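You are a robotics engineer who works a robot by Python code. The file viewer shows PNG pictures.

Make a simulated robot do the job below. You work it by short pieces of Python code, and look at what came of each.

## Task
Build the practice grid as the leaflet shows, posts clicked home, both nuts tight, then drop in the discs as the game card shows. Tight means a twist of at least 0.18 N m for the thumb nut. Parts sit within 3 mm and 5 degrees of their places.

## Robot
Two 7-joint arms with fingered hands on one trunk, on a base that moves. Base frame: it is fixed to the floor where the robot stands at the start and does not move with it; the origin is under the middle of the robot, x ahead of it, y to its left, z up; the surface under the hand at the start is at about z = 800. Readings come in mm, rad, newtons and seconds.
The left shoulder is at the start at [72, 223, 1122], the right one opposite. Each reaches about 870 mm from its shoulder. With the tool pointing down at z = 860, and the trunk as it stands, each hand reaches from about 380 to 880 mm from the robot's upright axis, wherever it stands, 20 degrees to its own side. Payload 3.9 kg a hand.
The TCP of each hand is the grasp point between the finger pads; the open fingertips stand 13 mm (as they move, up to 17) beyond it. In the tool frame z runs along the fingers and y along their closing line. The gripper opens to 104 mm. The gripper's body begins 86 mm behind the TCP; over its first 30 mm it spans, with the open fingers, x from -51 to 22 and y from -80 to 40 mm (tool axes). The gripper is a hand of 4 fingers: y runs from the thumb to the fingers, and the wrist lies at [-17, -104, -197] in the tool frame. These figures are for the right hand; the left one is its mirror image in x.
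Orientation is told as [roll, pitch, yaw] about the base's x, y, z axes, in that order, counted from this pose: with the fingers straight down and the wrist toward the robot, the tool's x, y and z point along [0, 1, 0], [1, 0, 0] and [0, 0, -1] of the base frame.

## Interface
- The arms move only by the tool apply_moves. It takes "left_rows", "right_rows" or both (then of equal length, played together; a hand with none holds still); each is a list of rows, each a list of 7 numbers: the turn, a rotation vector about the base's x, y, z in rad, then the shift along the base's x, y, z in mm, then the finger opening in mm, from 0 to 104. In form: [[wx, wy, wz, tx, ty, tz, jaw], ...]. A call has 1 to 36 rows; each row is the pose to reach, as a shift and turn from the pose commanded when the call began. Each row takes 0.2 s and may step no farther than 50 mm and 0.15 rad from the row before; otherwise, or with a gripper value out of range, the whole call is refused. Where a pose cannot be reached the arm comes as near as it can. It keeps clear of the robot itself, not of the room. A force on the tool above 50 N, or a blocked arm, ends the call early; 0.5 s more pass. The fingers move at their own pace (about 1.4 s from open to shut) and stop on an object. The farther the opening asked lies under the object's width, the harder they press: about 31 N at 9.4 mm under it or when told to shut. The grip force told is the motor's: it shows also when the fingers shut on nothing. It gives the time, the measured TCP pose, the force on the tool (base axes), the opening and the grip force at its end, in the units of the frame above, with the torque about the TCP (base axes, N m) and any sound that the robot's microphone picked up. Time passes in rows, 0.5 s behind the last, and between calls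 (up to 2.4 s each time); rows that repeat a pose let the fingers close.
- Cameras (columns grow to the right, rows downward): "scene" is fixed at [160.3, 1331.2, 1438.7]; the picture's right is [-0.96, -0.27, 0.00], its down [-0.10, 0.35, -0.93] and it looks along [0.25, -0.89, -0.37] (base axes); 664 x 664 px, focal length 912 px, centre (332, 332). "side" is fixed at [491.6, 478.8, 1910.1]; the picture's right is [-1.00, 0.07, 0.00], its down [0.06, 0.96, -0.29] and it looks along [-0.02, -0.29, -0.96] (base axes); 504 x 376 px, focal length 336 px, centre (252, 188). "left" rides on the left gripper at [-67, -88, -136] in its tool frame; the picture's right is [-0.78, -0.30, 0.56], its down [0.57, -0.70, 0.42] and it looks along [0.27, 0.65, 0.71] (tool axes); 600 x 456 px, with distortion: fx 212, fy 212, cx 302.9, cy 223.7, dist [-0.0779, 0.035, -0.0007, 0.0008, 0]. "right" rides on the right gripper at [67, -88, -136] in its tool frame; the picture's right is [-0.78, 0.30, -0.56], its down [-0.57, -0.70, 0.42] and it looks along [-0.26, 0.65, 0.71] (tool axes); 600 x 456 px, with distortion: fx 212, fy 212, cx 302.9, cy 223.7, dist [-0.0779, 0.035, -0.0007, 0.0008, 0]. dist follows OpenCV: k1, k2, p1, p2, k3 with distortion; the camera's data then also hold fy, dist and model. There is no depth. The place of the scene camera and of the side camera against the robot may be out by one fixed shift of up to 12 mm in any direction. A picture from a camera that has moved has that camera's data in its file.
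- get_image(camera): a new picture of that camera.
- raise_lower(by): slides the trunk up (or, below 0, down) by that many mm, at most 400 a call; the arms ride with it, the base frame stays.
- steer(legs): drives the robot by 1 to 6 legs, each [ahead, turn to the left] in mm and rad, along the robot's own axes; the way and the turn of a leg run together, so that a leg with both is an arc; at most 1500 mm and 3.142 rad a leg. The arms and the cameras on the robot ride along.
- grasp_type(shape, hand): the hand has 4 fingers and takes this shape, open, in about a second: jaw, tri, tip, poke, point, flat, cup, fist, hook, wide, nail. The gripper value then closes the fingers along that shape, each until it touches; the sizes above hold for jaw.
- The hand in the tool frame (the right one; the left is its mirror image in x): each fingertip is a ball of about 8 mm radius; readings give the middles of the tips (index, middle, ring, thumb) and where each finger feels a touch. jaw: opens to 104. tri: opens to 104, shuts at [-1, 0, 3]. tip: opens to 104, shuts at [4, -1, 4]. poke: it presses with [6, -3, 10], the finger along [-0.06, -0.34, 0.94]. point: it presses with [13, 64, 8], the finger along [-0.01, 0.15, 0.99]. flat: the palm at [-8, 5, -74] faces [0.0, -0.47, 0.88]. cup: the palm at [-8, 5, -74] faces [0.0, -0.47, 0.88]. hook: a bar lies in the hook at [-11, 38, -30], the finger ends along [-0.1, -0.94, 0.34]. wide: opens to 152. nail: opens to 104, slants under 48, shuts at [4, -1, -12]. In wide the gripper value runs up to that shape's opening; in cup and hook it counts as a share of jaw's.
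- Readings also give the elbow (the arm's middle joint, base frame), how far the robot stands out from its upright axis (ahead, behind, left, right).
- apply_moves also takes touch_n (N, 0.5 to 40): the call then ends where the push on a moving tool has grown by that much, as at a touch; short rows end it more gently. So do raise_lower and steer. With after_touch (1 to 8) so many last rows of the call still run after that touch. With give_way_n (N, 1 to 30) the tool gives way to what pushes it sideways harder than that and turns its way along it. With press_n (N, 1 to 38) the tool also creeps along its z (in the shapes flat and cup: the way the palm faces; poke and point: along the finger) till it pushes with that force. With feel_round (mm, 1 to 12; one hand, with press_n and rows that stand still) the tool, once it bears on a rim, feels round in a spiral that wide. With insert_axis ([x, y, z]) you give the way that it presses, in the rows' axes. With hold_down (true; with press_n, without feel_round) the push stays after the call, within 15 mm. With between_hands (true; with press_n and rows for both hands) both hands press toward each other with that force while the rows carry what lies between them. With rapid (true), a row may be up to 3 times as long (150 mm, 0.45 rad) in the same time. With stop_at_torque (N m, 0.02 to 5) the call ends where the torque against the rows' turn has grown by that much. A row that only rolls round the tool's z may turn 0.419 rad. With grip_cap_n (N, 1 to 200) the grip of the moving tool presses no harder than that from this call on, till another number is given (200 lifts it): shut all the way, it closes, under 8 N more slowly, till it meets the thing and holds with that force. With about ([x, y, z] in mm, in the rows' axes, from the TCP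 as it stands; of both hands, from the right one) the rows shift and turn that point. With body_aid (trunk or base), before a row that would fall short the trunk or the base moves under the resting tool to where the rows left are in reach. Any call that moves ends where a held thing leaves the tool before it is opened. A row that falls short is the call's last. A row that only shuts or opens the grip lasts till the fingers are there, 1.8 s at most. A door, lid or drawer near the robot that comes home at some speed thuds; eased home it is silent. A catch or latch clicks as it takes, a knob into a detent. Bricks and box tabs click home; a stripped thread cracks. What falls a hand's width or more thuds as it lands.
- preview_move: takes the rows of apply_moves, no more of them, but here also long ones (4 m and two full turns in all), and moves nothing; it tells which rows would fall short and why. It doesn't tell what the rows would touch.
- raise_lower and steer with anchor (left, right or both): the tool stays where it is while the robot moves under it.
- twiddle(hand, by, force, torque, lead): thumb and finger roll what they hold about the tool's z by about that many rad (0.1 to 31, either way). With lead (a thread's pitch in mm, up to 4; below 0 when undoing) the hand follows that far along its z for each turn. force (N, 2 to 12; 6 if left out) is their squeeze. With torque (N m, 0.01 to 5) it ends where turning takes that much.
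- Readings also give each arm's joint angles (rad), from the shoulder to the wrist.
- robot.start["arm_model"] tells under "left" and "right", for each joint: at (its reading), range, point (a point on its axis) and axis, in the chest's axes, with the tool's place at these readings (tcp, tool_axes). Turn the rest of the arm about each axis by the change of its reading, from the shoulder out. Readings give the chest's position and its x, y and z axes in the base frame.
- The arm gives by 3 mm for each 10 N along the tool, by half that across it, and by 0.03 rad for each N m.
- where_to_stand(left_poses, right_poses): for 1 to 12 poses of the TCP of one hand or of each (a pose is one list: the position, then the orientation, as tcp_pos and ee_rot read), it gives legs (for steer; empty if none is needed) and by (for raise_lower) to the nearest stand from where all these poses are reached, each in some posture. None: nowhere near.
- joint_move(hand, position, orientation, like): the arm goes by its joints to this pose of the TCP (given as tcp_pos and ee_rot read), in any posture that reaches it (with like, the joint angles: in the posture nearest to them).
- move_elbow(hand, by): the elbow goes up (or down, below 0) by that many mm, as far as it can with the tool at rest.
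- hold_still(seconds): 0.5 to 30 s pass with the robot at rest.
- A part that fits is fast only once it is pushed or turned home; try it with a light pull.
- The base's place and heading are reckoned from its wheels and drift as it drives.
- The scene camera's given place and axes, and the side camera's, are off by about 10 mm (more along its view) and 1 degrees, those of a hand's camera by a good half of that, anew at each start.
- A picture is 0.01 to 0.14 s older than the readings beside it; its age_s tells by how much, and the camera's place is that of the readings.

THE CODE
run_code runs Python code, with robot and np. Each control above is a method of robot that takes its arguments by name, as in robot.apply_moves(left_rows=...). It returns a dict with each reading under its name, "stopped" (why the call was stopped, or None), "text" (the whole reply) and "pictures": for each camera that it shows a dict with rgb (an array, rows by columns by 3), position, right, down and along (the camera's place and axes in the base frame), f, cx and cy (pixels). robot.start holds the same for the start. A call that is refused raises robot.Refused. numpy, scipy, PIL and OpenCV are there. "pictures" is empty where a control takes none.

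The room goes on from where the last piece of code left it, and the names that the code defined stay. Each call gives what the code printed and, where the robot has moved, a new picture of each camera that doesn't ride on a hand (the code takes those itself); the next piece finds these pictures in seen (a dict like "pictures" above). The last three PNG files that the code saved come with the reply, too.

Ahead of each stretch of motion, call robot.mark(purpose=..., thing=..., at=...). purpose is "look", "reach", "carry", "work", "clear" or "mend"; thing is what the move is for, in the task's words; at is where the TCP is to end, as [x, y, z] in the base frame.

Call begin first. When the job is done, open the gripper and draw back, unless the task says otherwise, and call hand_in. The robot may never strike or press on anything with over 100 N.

Request:
begin()

```text
The code runs in /workdir/runs/start0.
t: 0.0
left_tcp_pos: [431.8, 425.6, 1157.5]
left_ee_rot: [-0.001, -0.001, 0.0]
left_force: [-0.5, 0.0, -1.1]
left_torque: [0.0, -0.02, 0.0]
left_opening: 104.0
left_gripper_force: 0.0
left_shape: jaw
left_fingertips: [[-11.8, 59.2, 3.0], [11.0, 60.2, 4.6], [35.3, 59.7, -0.5], [0.0, -59.6, 1.7]]
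left_joint angles: [0.079, 1.384, 0.744, 2.14, 1.513, -1.799, 0.466]
left_elbow: [104.4, 511.6, 1090.7]
right_tcp_pos: [608.0, -1.2, 1121.0]
right_ee_rot: [0.0, 0.001, 0.0]
right_force: [-0.2, -0.6, -0.8]
right_torque: [-0.01, 0.0, -0.04]
right_opening: 103.7
right_gripper_force: 0.0
right_shape: jaw
right_fingertips: [[12.1, 59.3, 3.1], [-11.3, 59.4, 3.7], [-35.3, 59.3, 0.1], [0.3, -59.8, 0.8]]
right_joint angles: [1.702, 0.798, -1.045, 1.398, -1.902, 1.548, -2.208]
right_elbow: [352.3, -310.4, 1228.6]
trunk travel left (down, up): [-575.0, 365.0]
robot x, y, heading: [-0.2, 1.0, -0.001]
stands out: [685.0, 235.0, 580.0, 385.0]
chest position: [0.8, -1.0, 1120.5]
chest axes: [[1.0, 0.0, -0.0002], [0.0, 1.0, -0.0001], [0.0002, 0.0001, 1.0]]
at 0 s; pictures: scene, side
```

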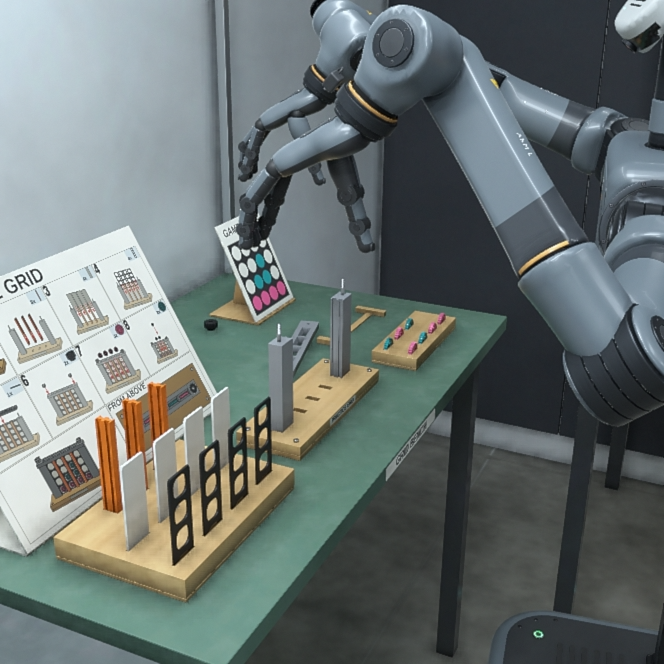

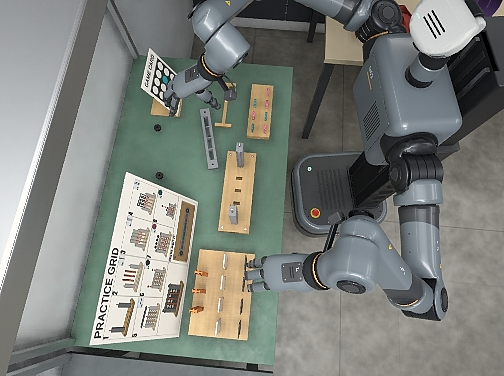

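```python
from PIL import Image
import cv2, os, json
print(os.getcwd())
print({k:(v if k not in('pictures','text') else None) for k,v in robot.start.items()})
P={}
for c in ['scene','side','left','right']:
    r=robot.get_image(camera=c)
    print(r.keys())
    P[c]=r['pictures'][c]
    print({k:v for k,v in P[c].items() if k!='rgb'})
def save(img,name,s=1,box=None):
    im=Image.fromarray(img)
    if box: im=im.crop(box)
    if s!=1: im=im.resize((int(im.width*s),int(im.height*s)),Image.LANCZOS)
    im.save(name)
save(P['left']['rgb'],'l.png',2); save(P['right']['rgb'],'r.png',2); save(P['side']['rgb'],'s.png',4,(60,30,320,376))
```

```text
/workdir/runs/start0
{'stopped': None, 'text': None, 't': 0.0, 'left_tcp_pos': [431.8, 425.6, 1157.5], 'left_ee_rot': [-0.001, -0.001, 0.0], 'left_force': [-0.5, 0.0, -1.1], 'left_torque': [0.0, -0.02, 0.0], 'left_opening': 104.0, 'left_gripper_force': 0.0, 'left_shape': 'jaw', 'left_fingertips': [[-11.8, 59.2, 3.0], [11.0, 60.2, 4.6], [35.3, 59.7, -0.5], [0.0, -59.6, 1.7]], 'left_joint angles': [0.079, 1.384, 0.744, 2.14, 1.513, -1.799, 0.466], 'left_elbow': [104.4, 511.6, 1090.7], 'right_tcp_pos': [608.0, -1.2, 1121.0], 'right_ee_rot': [0.0, 0.001, 0.0], 'right_force': [-0.2, -0.6, -0.8], 'right_torque': [-0.01, 0.0, -0.04], 'right_opening': 103.7, 'right_gripper_force': 0.0, 'right_shape': 'jaw', 'right_fingertips': [[12.1, 59.3, 3.1], [-11.3, 59.4, 3.7], [-35.3, 59.3, 0.1], [0.3, -59.8, 0.8]], 'right_joint angles': [1.702, 0.798, -1.045, 1.398, -1.902, 1.548, -2.208], 'right_elbow': [352.3, -310.4, 1228.6], 'trunk travel left (down, up)': [-575.0, 365.0], 'robot x, y, heading': [-0.2, 1.0, -0.001], 'stands out': [685.0, 235.0, 580.0, 385.0], 'chest position': [0.8, -1.0, 1120.5], 'chest axes': [[1.0, 0.0, -0.0002], [0.0, 1.0, -0.0001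], [0.0002, 0.0001, 1.0]], 'pictures': None, 'arm_model': {'left': {'at': [0.07871, 1.3844, 0.74281, 2.1403, 1.51303, -1.79874, 0.46635], 'range': [[-1.15192, 2.96706], [-0.40143, 2.56563], [-2.56563, 2.56563], [0.03491, 2.51327], [-2.86234, 2.86234], [-2.00713, 2.00713], [-3.00197, 3.00197]], 'point': [[69.8, 153.4, 0.1], [71.4, 222.9, 0.2], [74.6, 308.1, -15.8], [102.5, 510.2, -31.6], [175.4, 488.8, 52.2], [327.0, 442.2, 232.0], [360.2, 442.2, 188.1]], 'axis': [[0.0001, -0.9553, -0.2956], [0.9969, -0.0233, 0.0754], [-0.0368, -0.9823, 0.1837], [0.7257, -0.1527, -0.6709], [-0.5588, 0.4382, -0.7041], [-0.3589, -0.8932, -0.271], [-0.602, -0.0004, 0.7985]], 'slides': [False, False, False, False, False, False, False], 'tcp': [431.5, 425.5, 35.5], 'tool_axes': [[-0.0002, 1.0, 0.0004], [1.0, 0.0002, 0.0002], [0.0002, 0.0004, -1.0]]}, 'right': {'at': [1.7017, 0.79762, -1.04632, 1.39853, -1.90189, 1.54793, -2.20767], 'range': [[-1.15192, 2.96706], [-0.40143, 2.56563], [-2.56563, 2.56563], [0.03491, 2.51327], [-2.86234, 2.86234], [-2.00713, 2.00713], [-3.00197, 3.00197]], 'point': [[69.8, -153.7, 0.1], [90.2, -216.3, 22.2], [165.7, -253.0, 44.0], [352.3, -311.9, 103.7], [429.4, -241.2, 146.6], [503.1, -18.3, 195.6], [536.2, -18.3, 151.6]], 'axis': [[-0.0001, -0.9554, 0.2954], [0.1307, -0.2929, -0.9472], [0.8712, -0.4221, 0.2507], [-0.3501, -0.1761, 0.92], [0.4885, 0.8037, 0.3398], [-0.6421, 0.5947, -0.4838], [0.6019, 0.0003, -0.7985]], 'slides': [False, False, False, False, False, False, False], 'tcp': [607.6, -1.4, -1.0], 'tool_axes': [[-0.0002, 1.0, 0.0002], [1.0, 0.0002, 0.0002], [0.0002, 0.0002, -1.0]]}}}
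dict_keys(['stopped', 'text', 'taken', 'pictures'])
{'position': array([ 160.3, 1331.2, 1438.7]), 'right': array([-0.9619, -0.2733,  0.    ]), 'down': array([-0.1008,  0.3549, -0.9295]), 'along': array([ 0.2541, -0.8941, -0.3689]), 'f': 912.2, 'cx': 332.0, 'cy': 332.0, 'age_s': 0.031}
dict_keys(['stopped', 'text', 'taken', 'pictures'])
{'position': array([ 491.6,  478.8, 1910.1]), 'right': array([-0.9979,  0.0651,  0.    ]), 'down': array([ 0.0623,  0.9552, -0.2894]), 'along': array([-0.0188, -0.2888, -0.9572]), 'f': 336.0, 'cx': 252.0, 'cy': 188.0, 'age_s': 0.022}
dict_keys(['stopped', 'text', 'taken', 'pictures'])
{'position': array([ 343.4,  358.8, 1293.6]), 'right': array([-0.2944, -0.777 , -0.5564]), 'down': array([-0.7027,  0.5706, -0.4251]), 'along': array([ 0.6478,  0.2657, -0.714 ]), 'f': 212.0, 'cx': 302.9, 'cy': 223.7, 'fy': 212.0, 'dist': array([-0.0779,  0.035 , -0.0007,  0.0008,  0.    ]), 'model': 'radial', 'age_s': 0.039}
dict_keys(['stopped', 'text', 'taken', 'pictures'])
{'position': array([ 519.8,   67.1, 1258.1]), 'right': array([ 0.2943, -0.776 ,  0.558 ]), 'down': array([-0.701 , -0.5721, -0.4257]), 'along': array([ 0.6495, -0.2658, -0.7123]), 'f': 212.0, 'cx': 302.9, 'cy': 223.7, 'fy': 212.0, 'dist': array([-0.0779,  0.035 , -0.0007,  0.0008,  0.    ]), 'model': 'radial', 'age_s': 0.022}
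at 0 s; pictures: l.png, r.png, s.png
```

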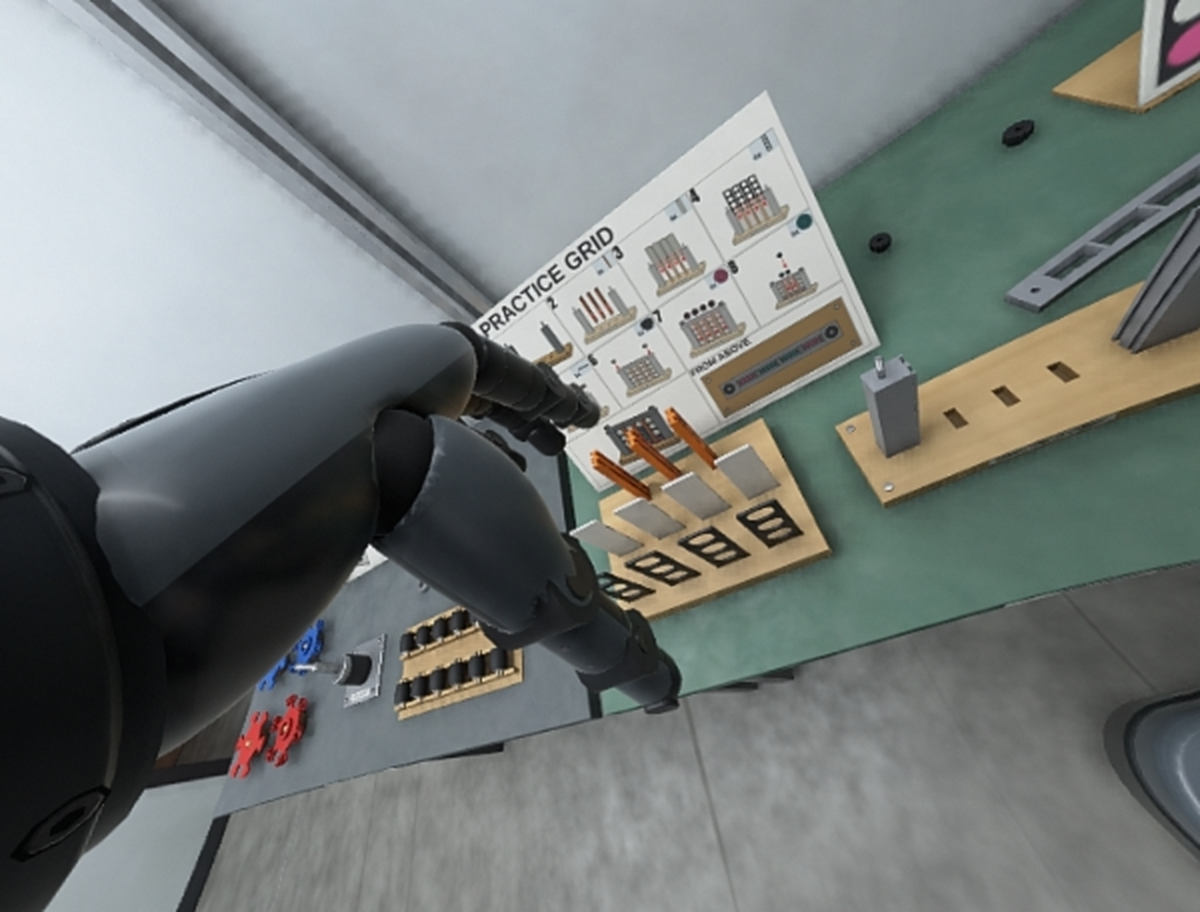

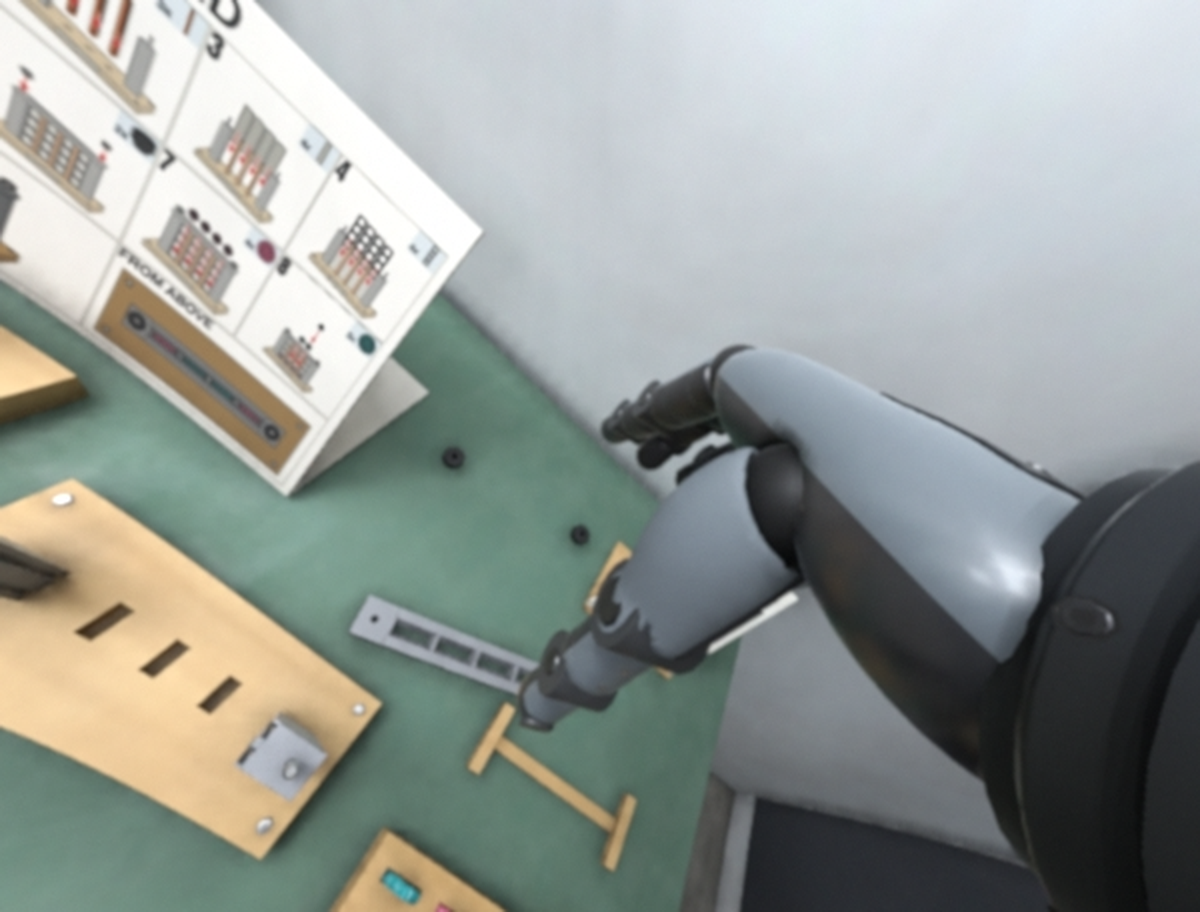

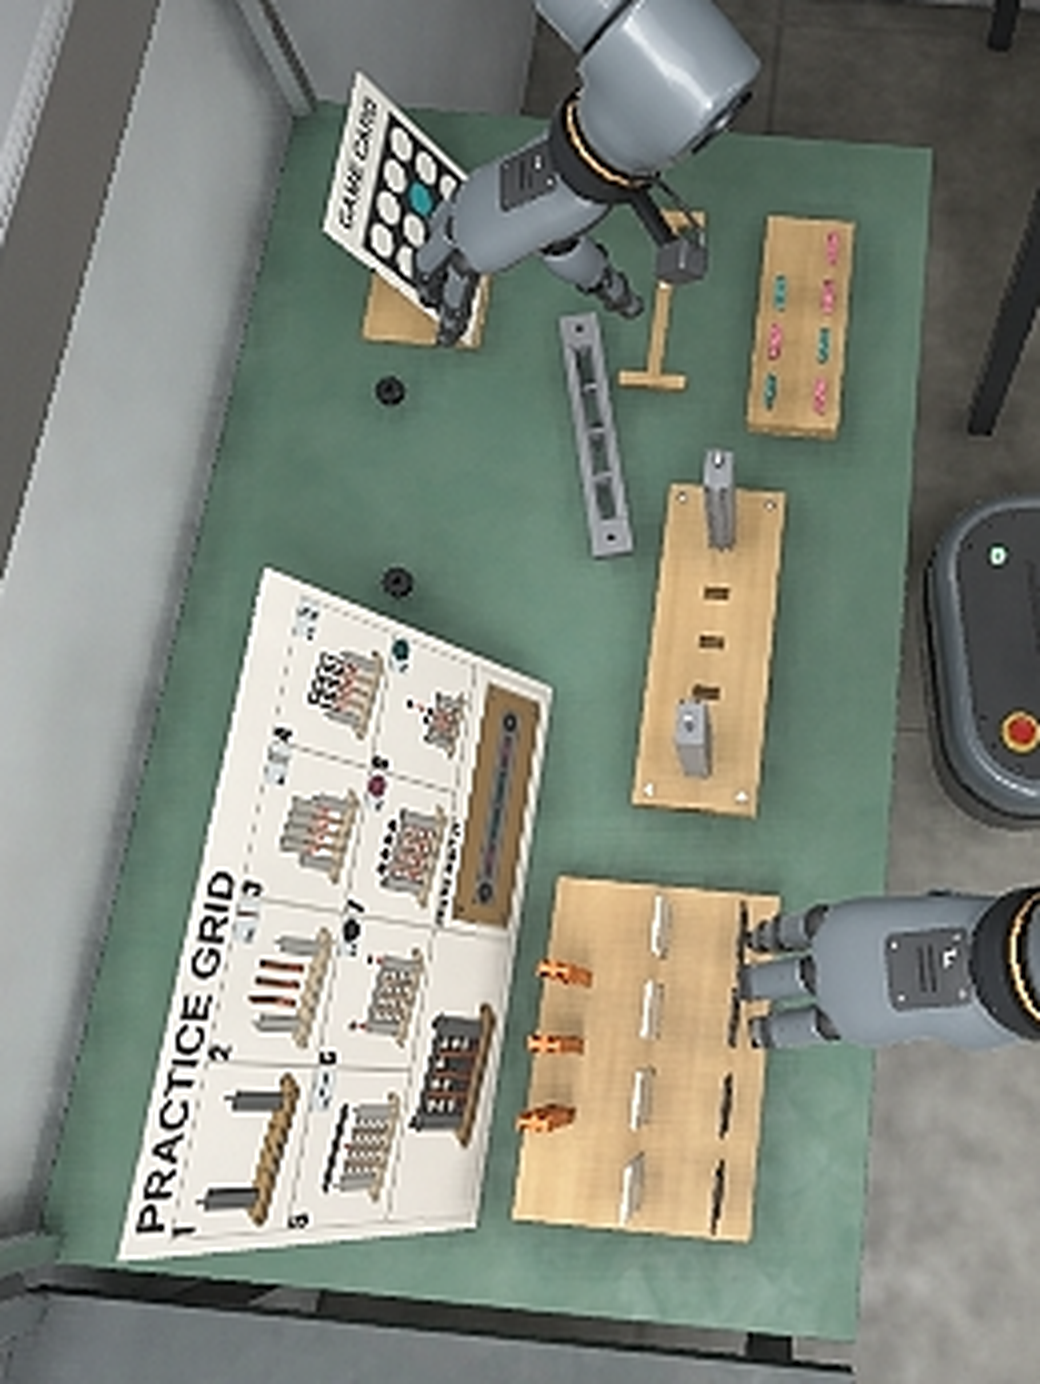

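```python
def grab(c,n=6):
    ims=[];
    for i in range(n):
        p=robot.get_image(camera=c)['pictures'][c]; ims.append(p['rgb'].astype(np.float32))
    p=dict(p); p['rgb']=np.clip(np.mean(ims,0)+0.5,0,255).astype(np.uint8); p['std']=float(np.std(ims,0).mean())
    return p
import time
t=time.time()
for c in ['scene','side','left','right']:
    P[c]=grab(c); print(c,P[c]['std'],time.time()-t)
P0=dict(P)
save(P['scene']['rgb'],'a.png',4,(0,220,300,610)); save(P['scene']['rgb'],'b.png',4,(190,200,470,480)); save(P['left']['rgb'],'c.png',5,(230,40,460,320))
```

```text
scene 0.6640692949295044 4.623768091201782
side 0.6579639315605164 6.969288349151611
left 3.4417004585266113 11.171493530273438
right 3.4362056255340576 15.21718168258667
at 0 s; pictures: a.png, b.png, c.png
```

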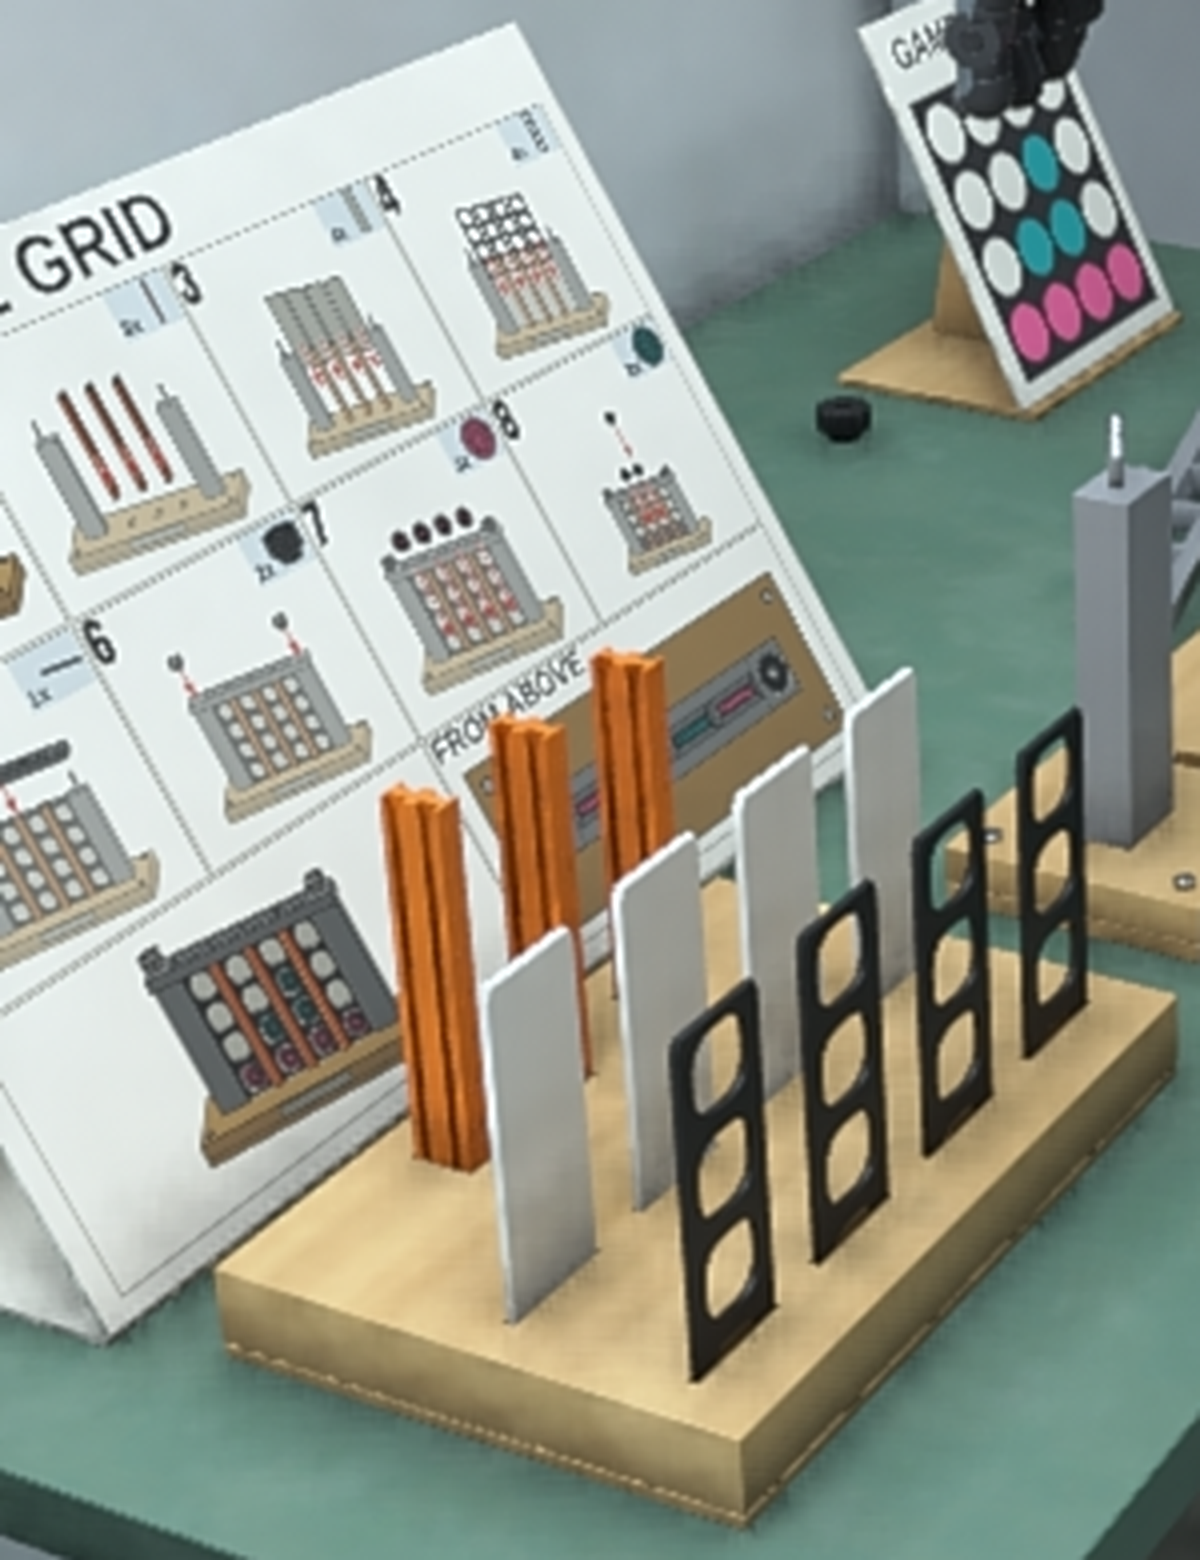

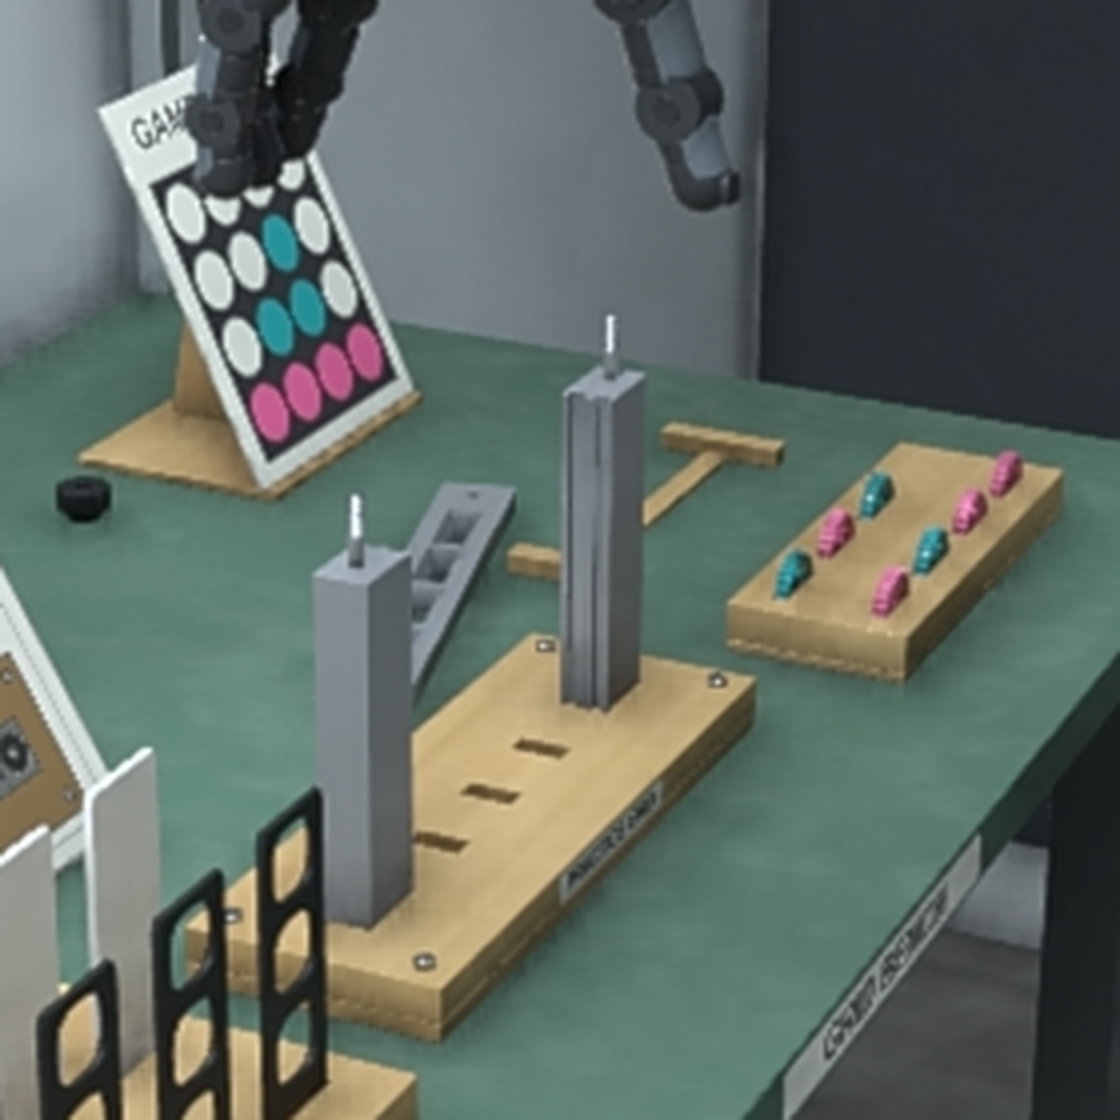

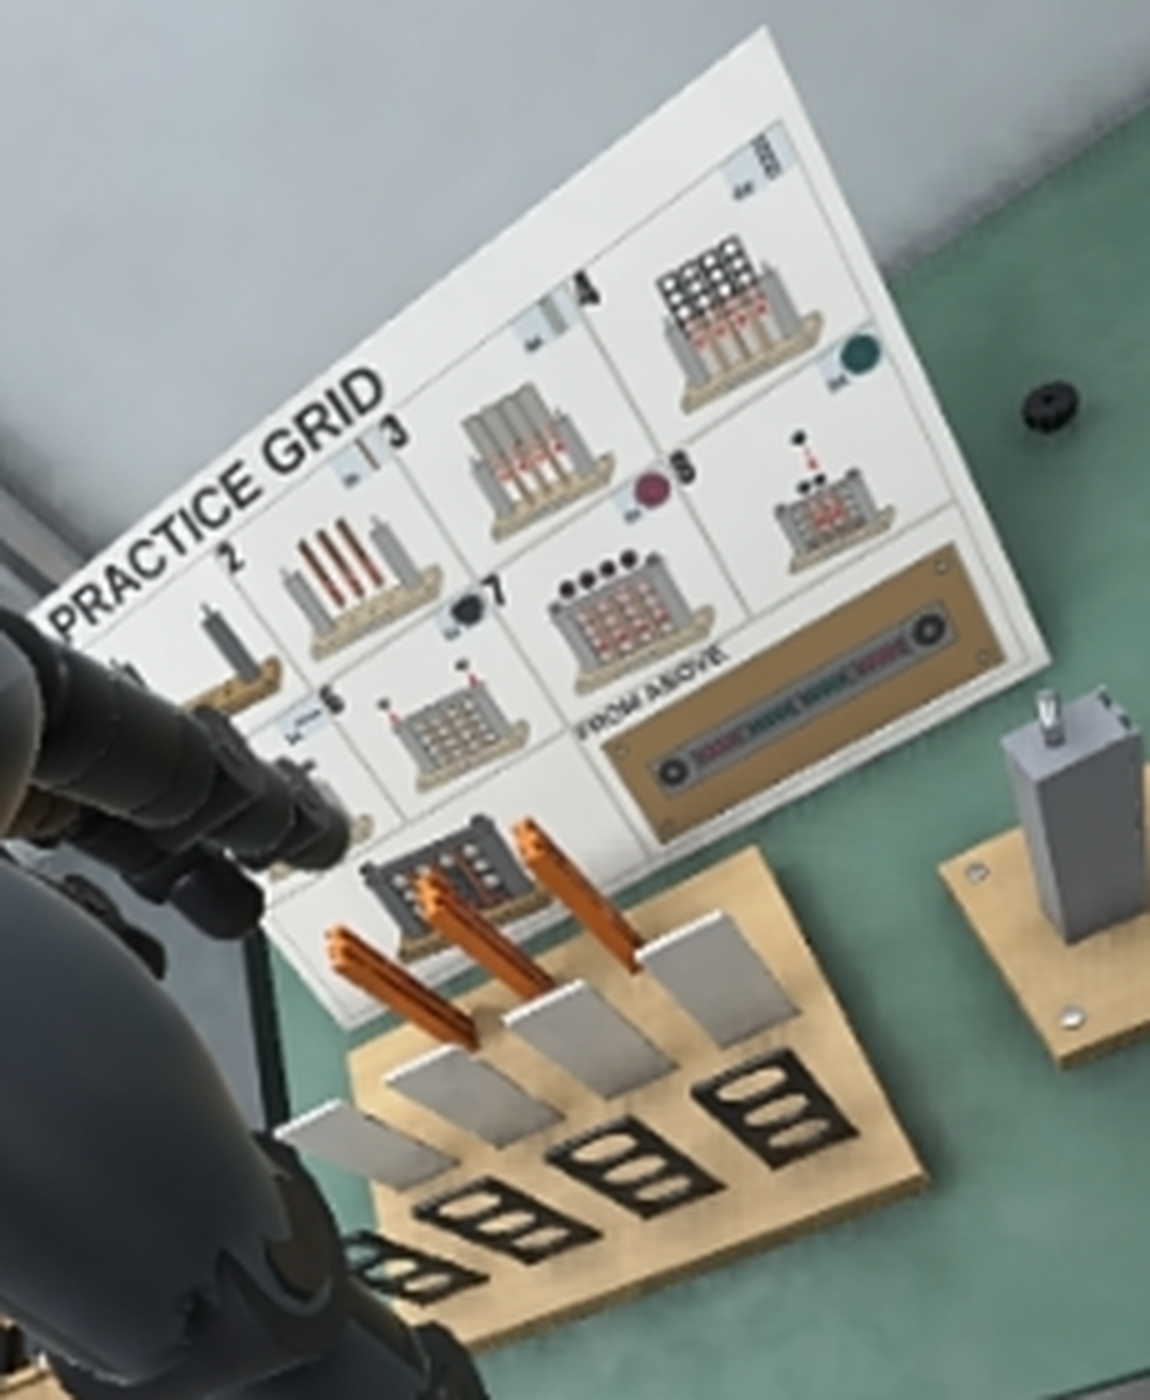

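```python
from PIL import ImageDraw
from scipy.spatial.transform import Rotation as Rot
from scipy.optimize import least_squares
import pickle
np.set_printoptions(precision=2,suppress=True,linewidth=160)
def camR(p): 
    M=np.array([p['right'],p['down'],p['along']],float)
    u,s,vt=np.linalg.svd(M); return u@vt
def proj(p,X):
    X=np.atleast_2d(np.array(X,float)); Y=(X-p['position'])@camR(p).T
    x=Y[:,0]/Y[:,2]; y=Y[:,1]/Y[:,2]
    if 'dist' in p:
        k1,k2,p1,p2,k3=p['dist']; r2=x*x+y*y; d=1+k1*r2+k2*r2*r2+k3*r2**3
        x,y=x*d+2*p1*x*y+p2*(r2+2*x*x), y*d+p1*(r2+2*y*y)+2*p2*x*y
    return np.c_[p['f']*x+p['cx'],p['f']*y+p['cy']]
def ray(p,uv):
    x0=(uv[0]-p['cx'])/p['f']; y0=(uv[1]-p['cy'])/p['f']; x,y=x0,y0
    if 'dist' in p:
        k1,k2,p1,p2,k3=p['dist']
        for i in range(30):
            r2=x*x+y*y; d=1+k1*r2+k2*r2*r2+k3*r2**3
            x,y=(x0-2*p1*x*y-p2*(r2+2*x*x))/d,(y0-p1*(r2+2*y*y)-2*p2*x*y)/d
    v=camR(p).T@np.array([x,y,1.]); return v/np.linalg.norm(v)
def onz(p,uv,z):
    d=ray(p,uv); return p['position']+d*(z-p['position'][2])/d[2]
def tri(obs):
    A=np.zeros((3,3));b=np.zeros(3)
    for p,uv in obs:
        d=ray(p,uv); M=np.eye(3)-np.outer(d,d); A+=M; b+=M@p['position']
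    X=np.linalg.solve(A,b); return X,[np.round(proj(p,X)[0]-uv,1) for p,uv in obs]
def crop(p,box,s,name,pts=None,lines=None,step=10,gamma=1.0):
    # pixel-centre convention: pixel i has its centre at i
    img=p['rgb'] if isinstance(p,dict) else p
    x0,y0,x1,y1=[int(v) for v in box]
    if gamma!=1: img=(255*(img/255.)**gamma).astype(np.uint8)
    im=Image.fromarray(img).crop((x0,y0,x1,y1)).resize(((x1-x0)*s,(y1-y0)*s),Image.BICUBIC)
    d=ImageDraw.Draw(im)
    f=lambda u,v:((u-x0+0.5)*s,(v-y0+0.5)*s)
    if step:
      for u in range((x0//step+1)*step,x1,step):
        X=f(u,0)[0]; d.line([(X,0),(X,8)],fill=(255,255,0)); d.text((X-9,9),str(u),fill=(255,255,0))
        for v in range((y0//step+1)*step,y1,step):
            Y=f(0,v)[1]; d.ellipse([X-1,Y-1,X+1,Y+1],fill=(255,255,0))
      for v in range((y0//step+1)*step,y1,step):
        Y=f(0,v)[1]; d.line([(0,Y),(8,Y)],fill=(255,255,0)); d.text((10,Y-5),str(v),fill=(255,255,0))
    if lines is not None:
        for L in lines:
            d.line([f(*q) for q in L],fill=(255,0,0),width=1)
    if pts is not None:
        for q in pts:
            X,Y=f(*q); d.line([(X-6,Y),(X+6,Y)],fill=(255,0,255)); d.line([(X,Y-6),(X,Y+6)],fill=(255,0,255))
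    if name: im.save(name)
    return im
crop(P0['scene'],(230,270,390,470),7,'a.png'); crop(P0['side'],(190,130,280,245),11,'b.png'); crop(P0['right'],(0,220,210,440),6,'c.png')
```

```text
at 0 s; pictures: a.png, b.png, c.png
```

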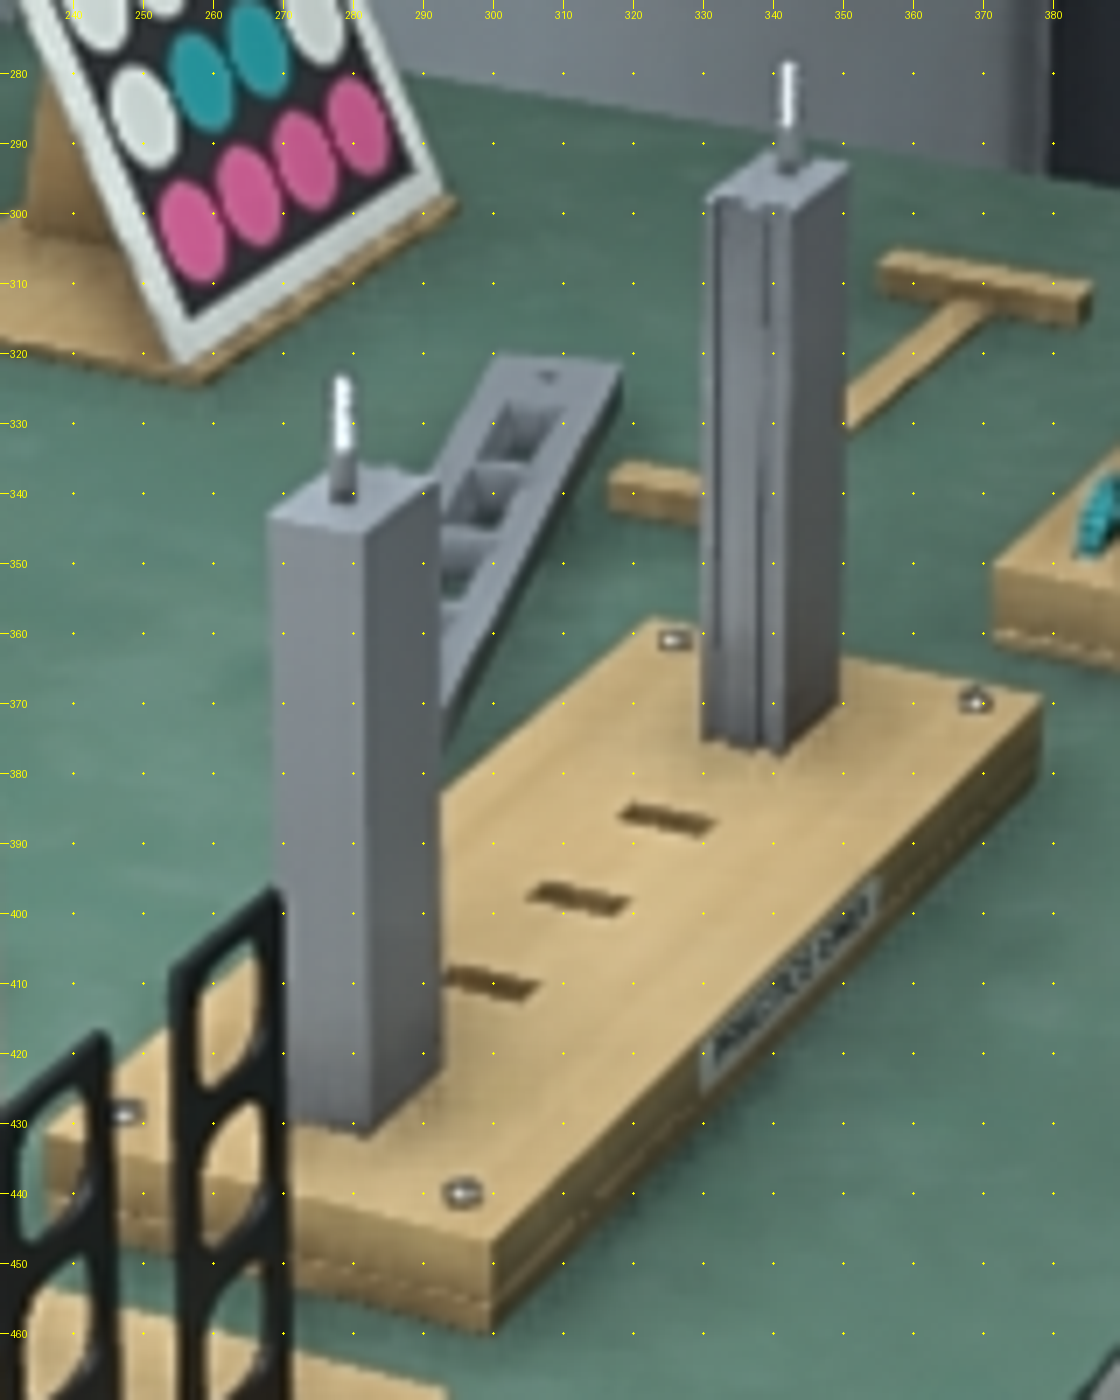

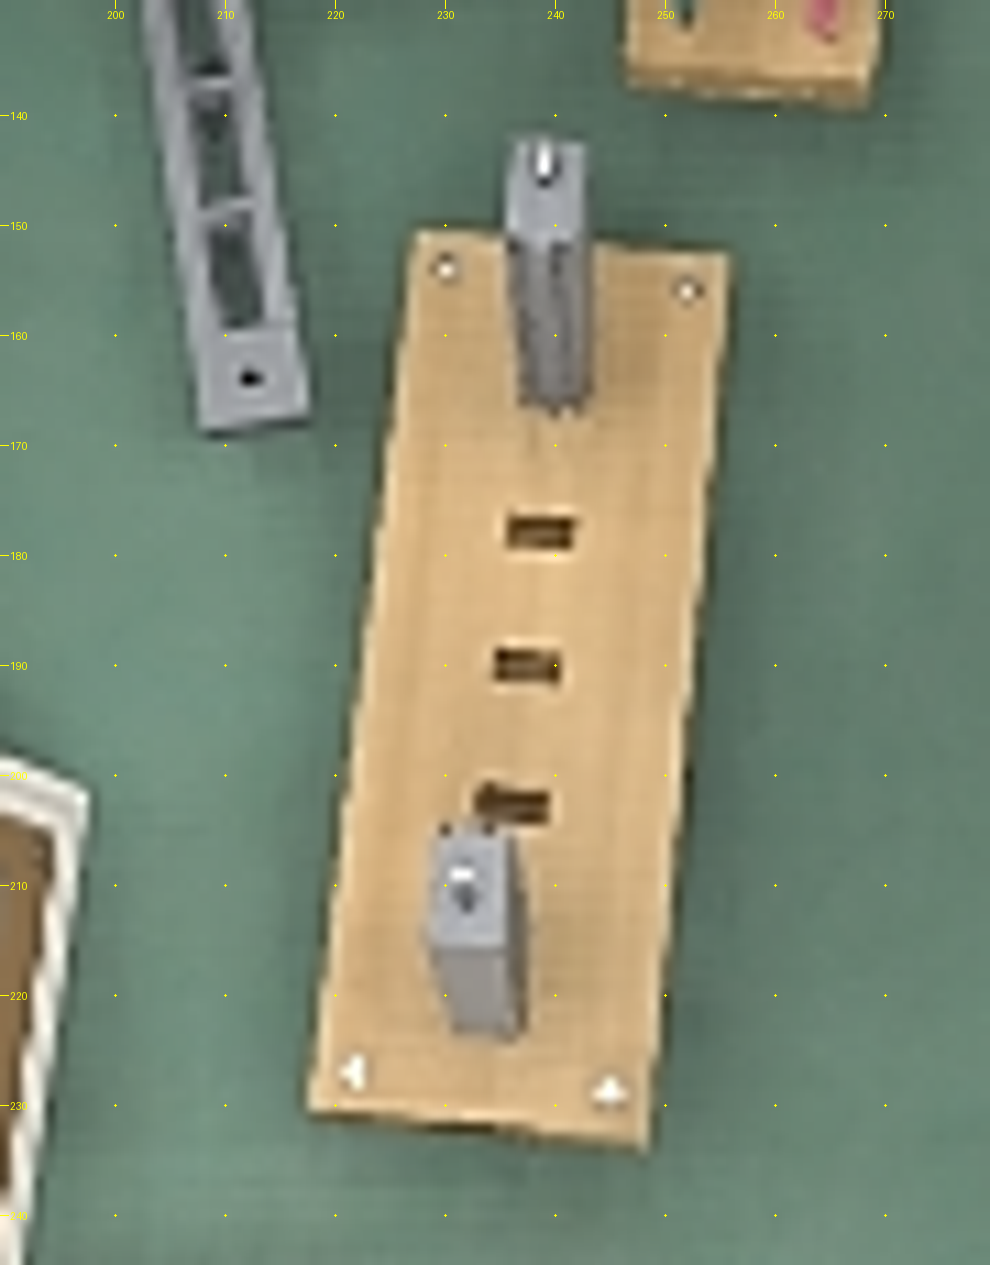

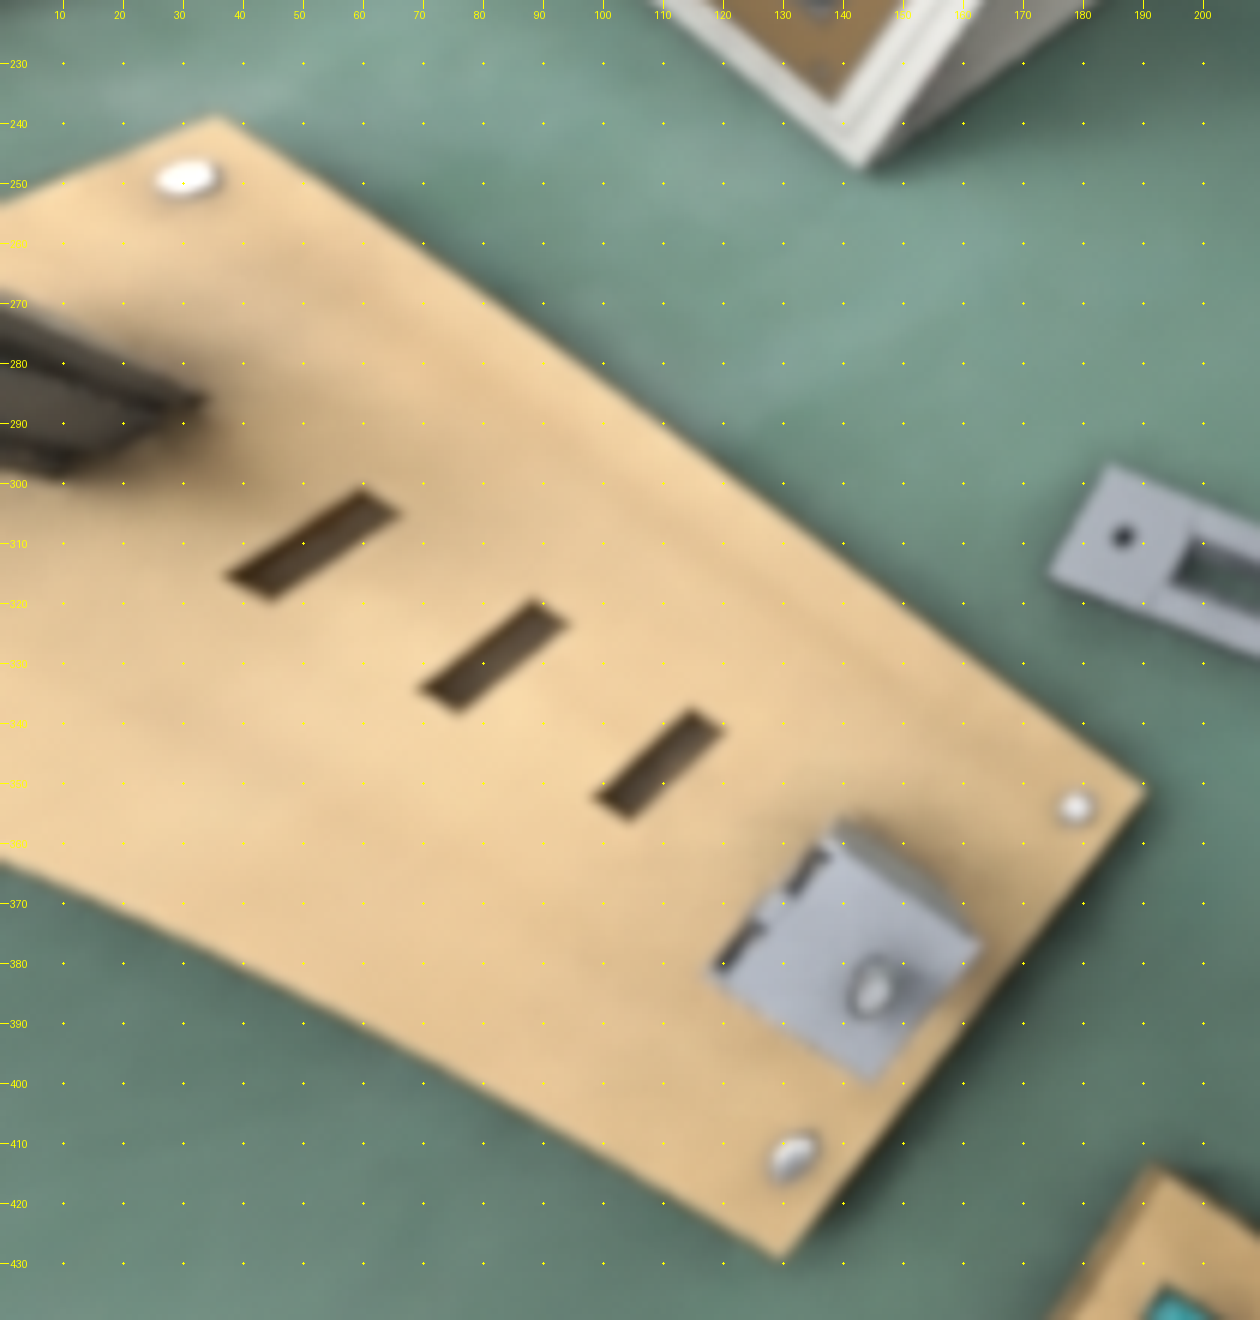

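```python
crop(P0['left'],(400,40,600,270),6,'a.png'); crop(P0['left'],(270,190,430,320),8,'b.png'); crop(P0['scene'],(40,370,310,610),5,'c.png')
```

```text
at 0 s; pictures: a.png, b.png, c.png
```

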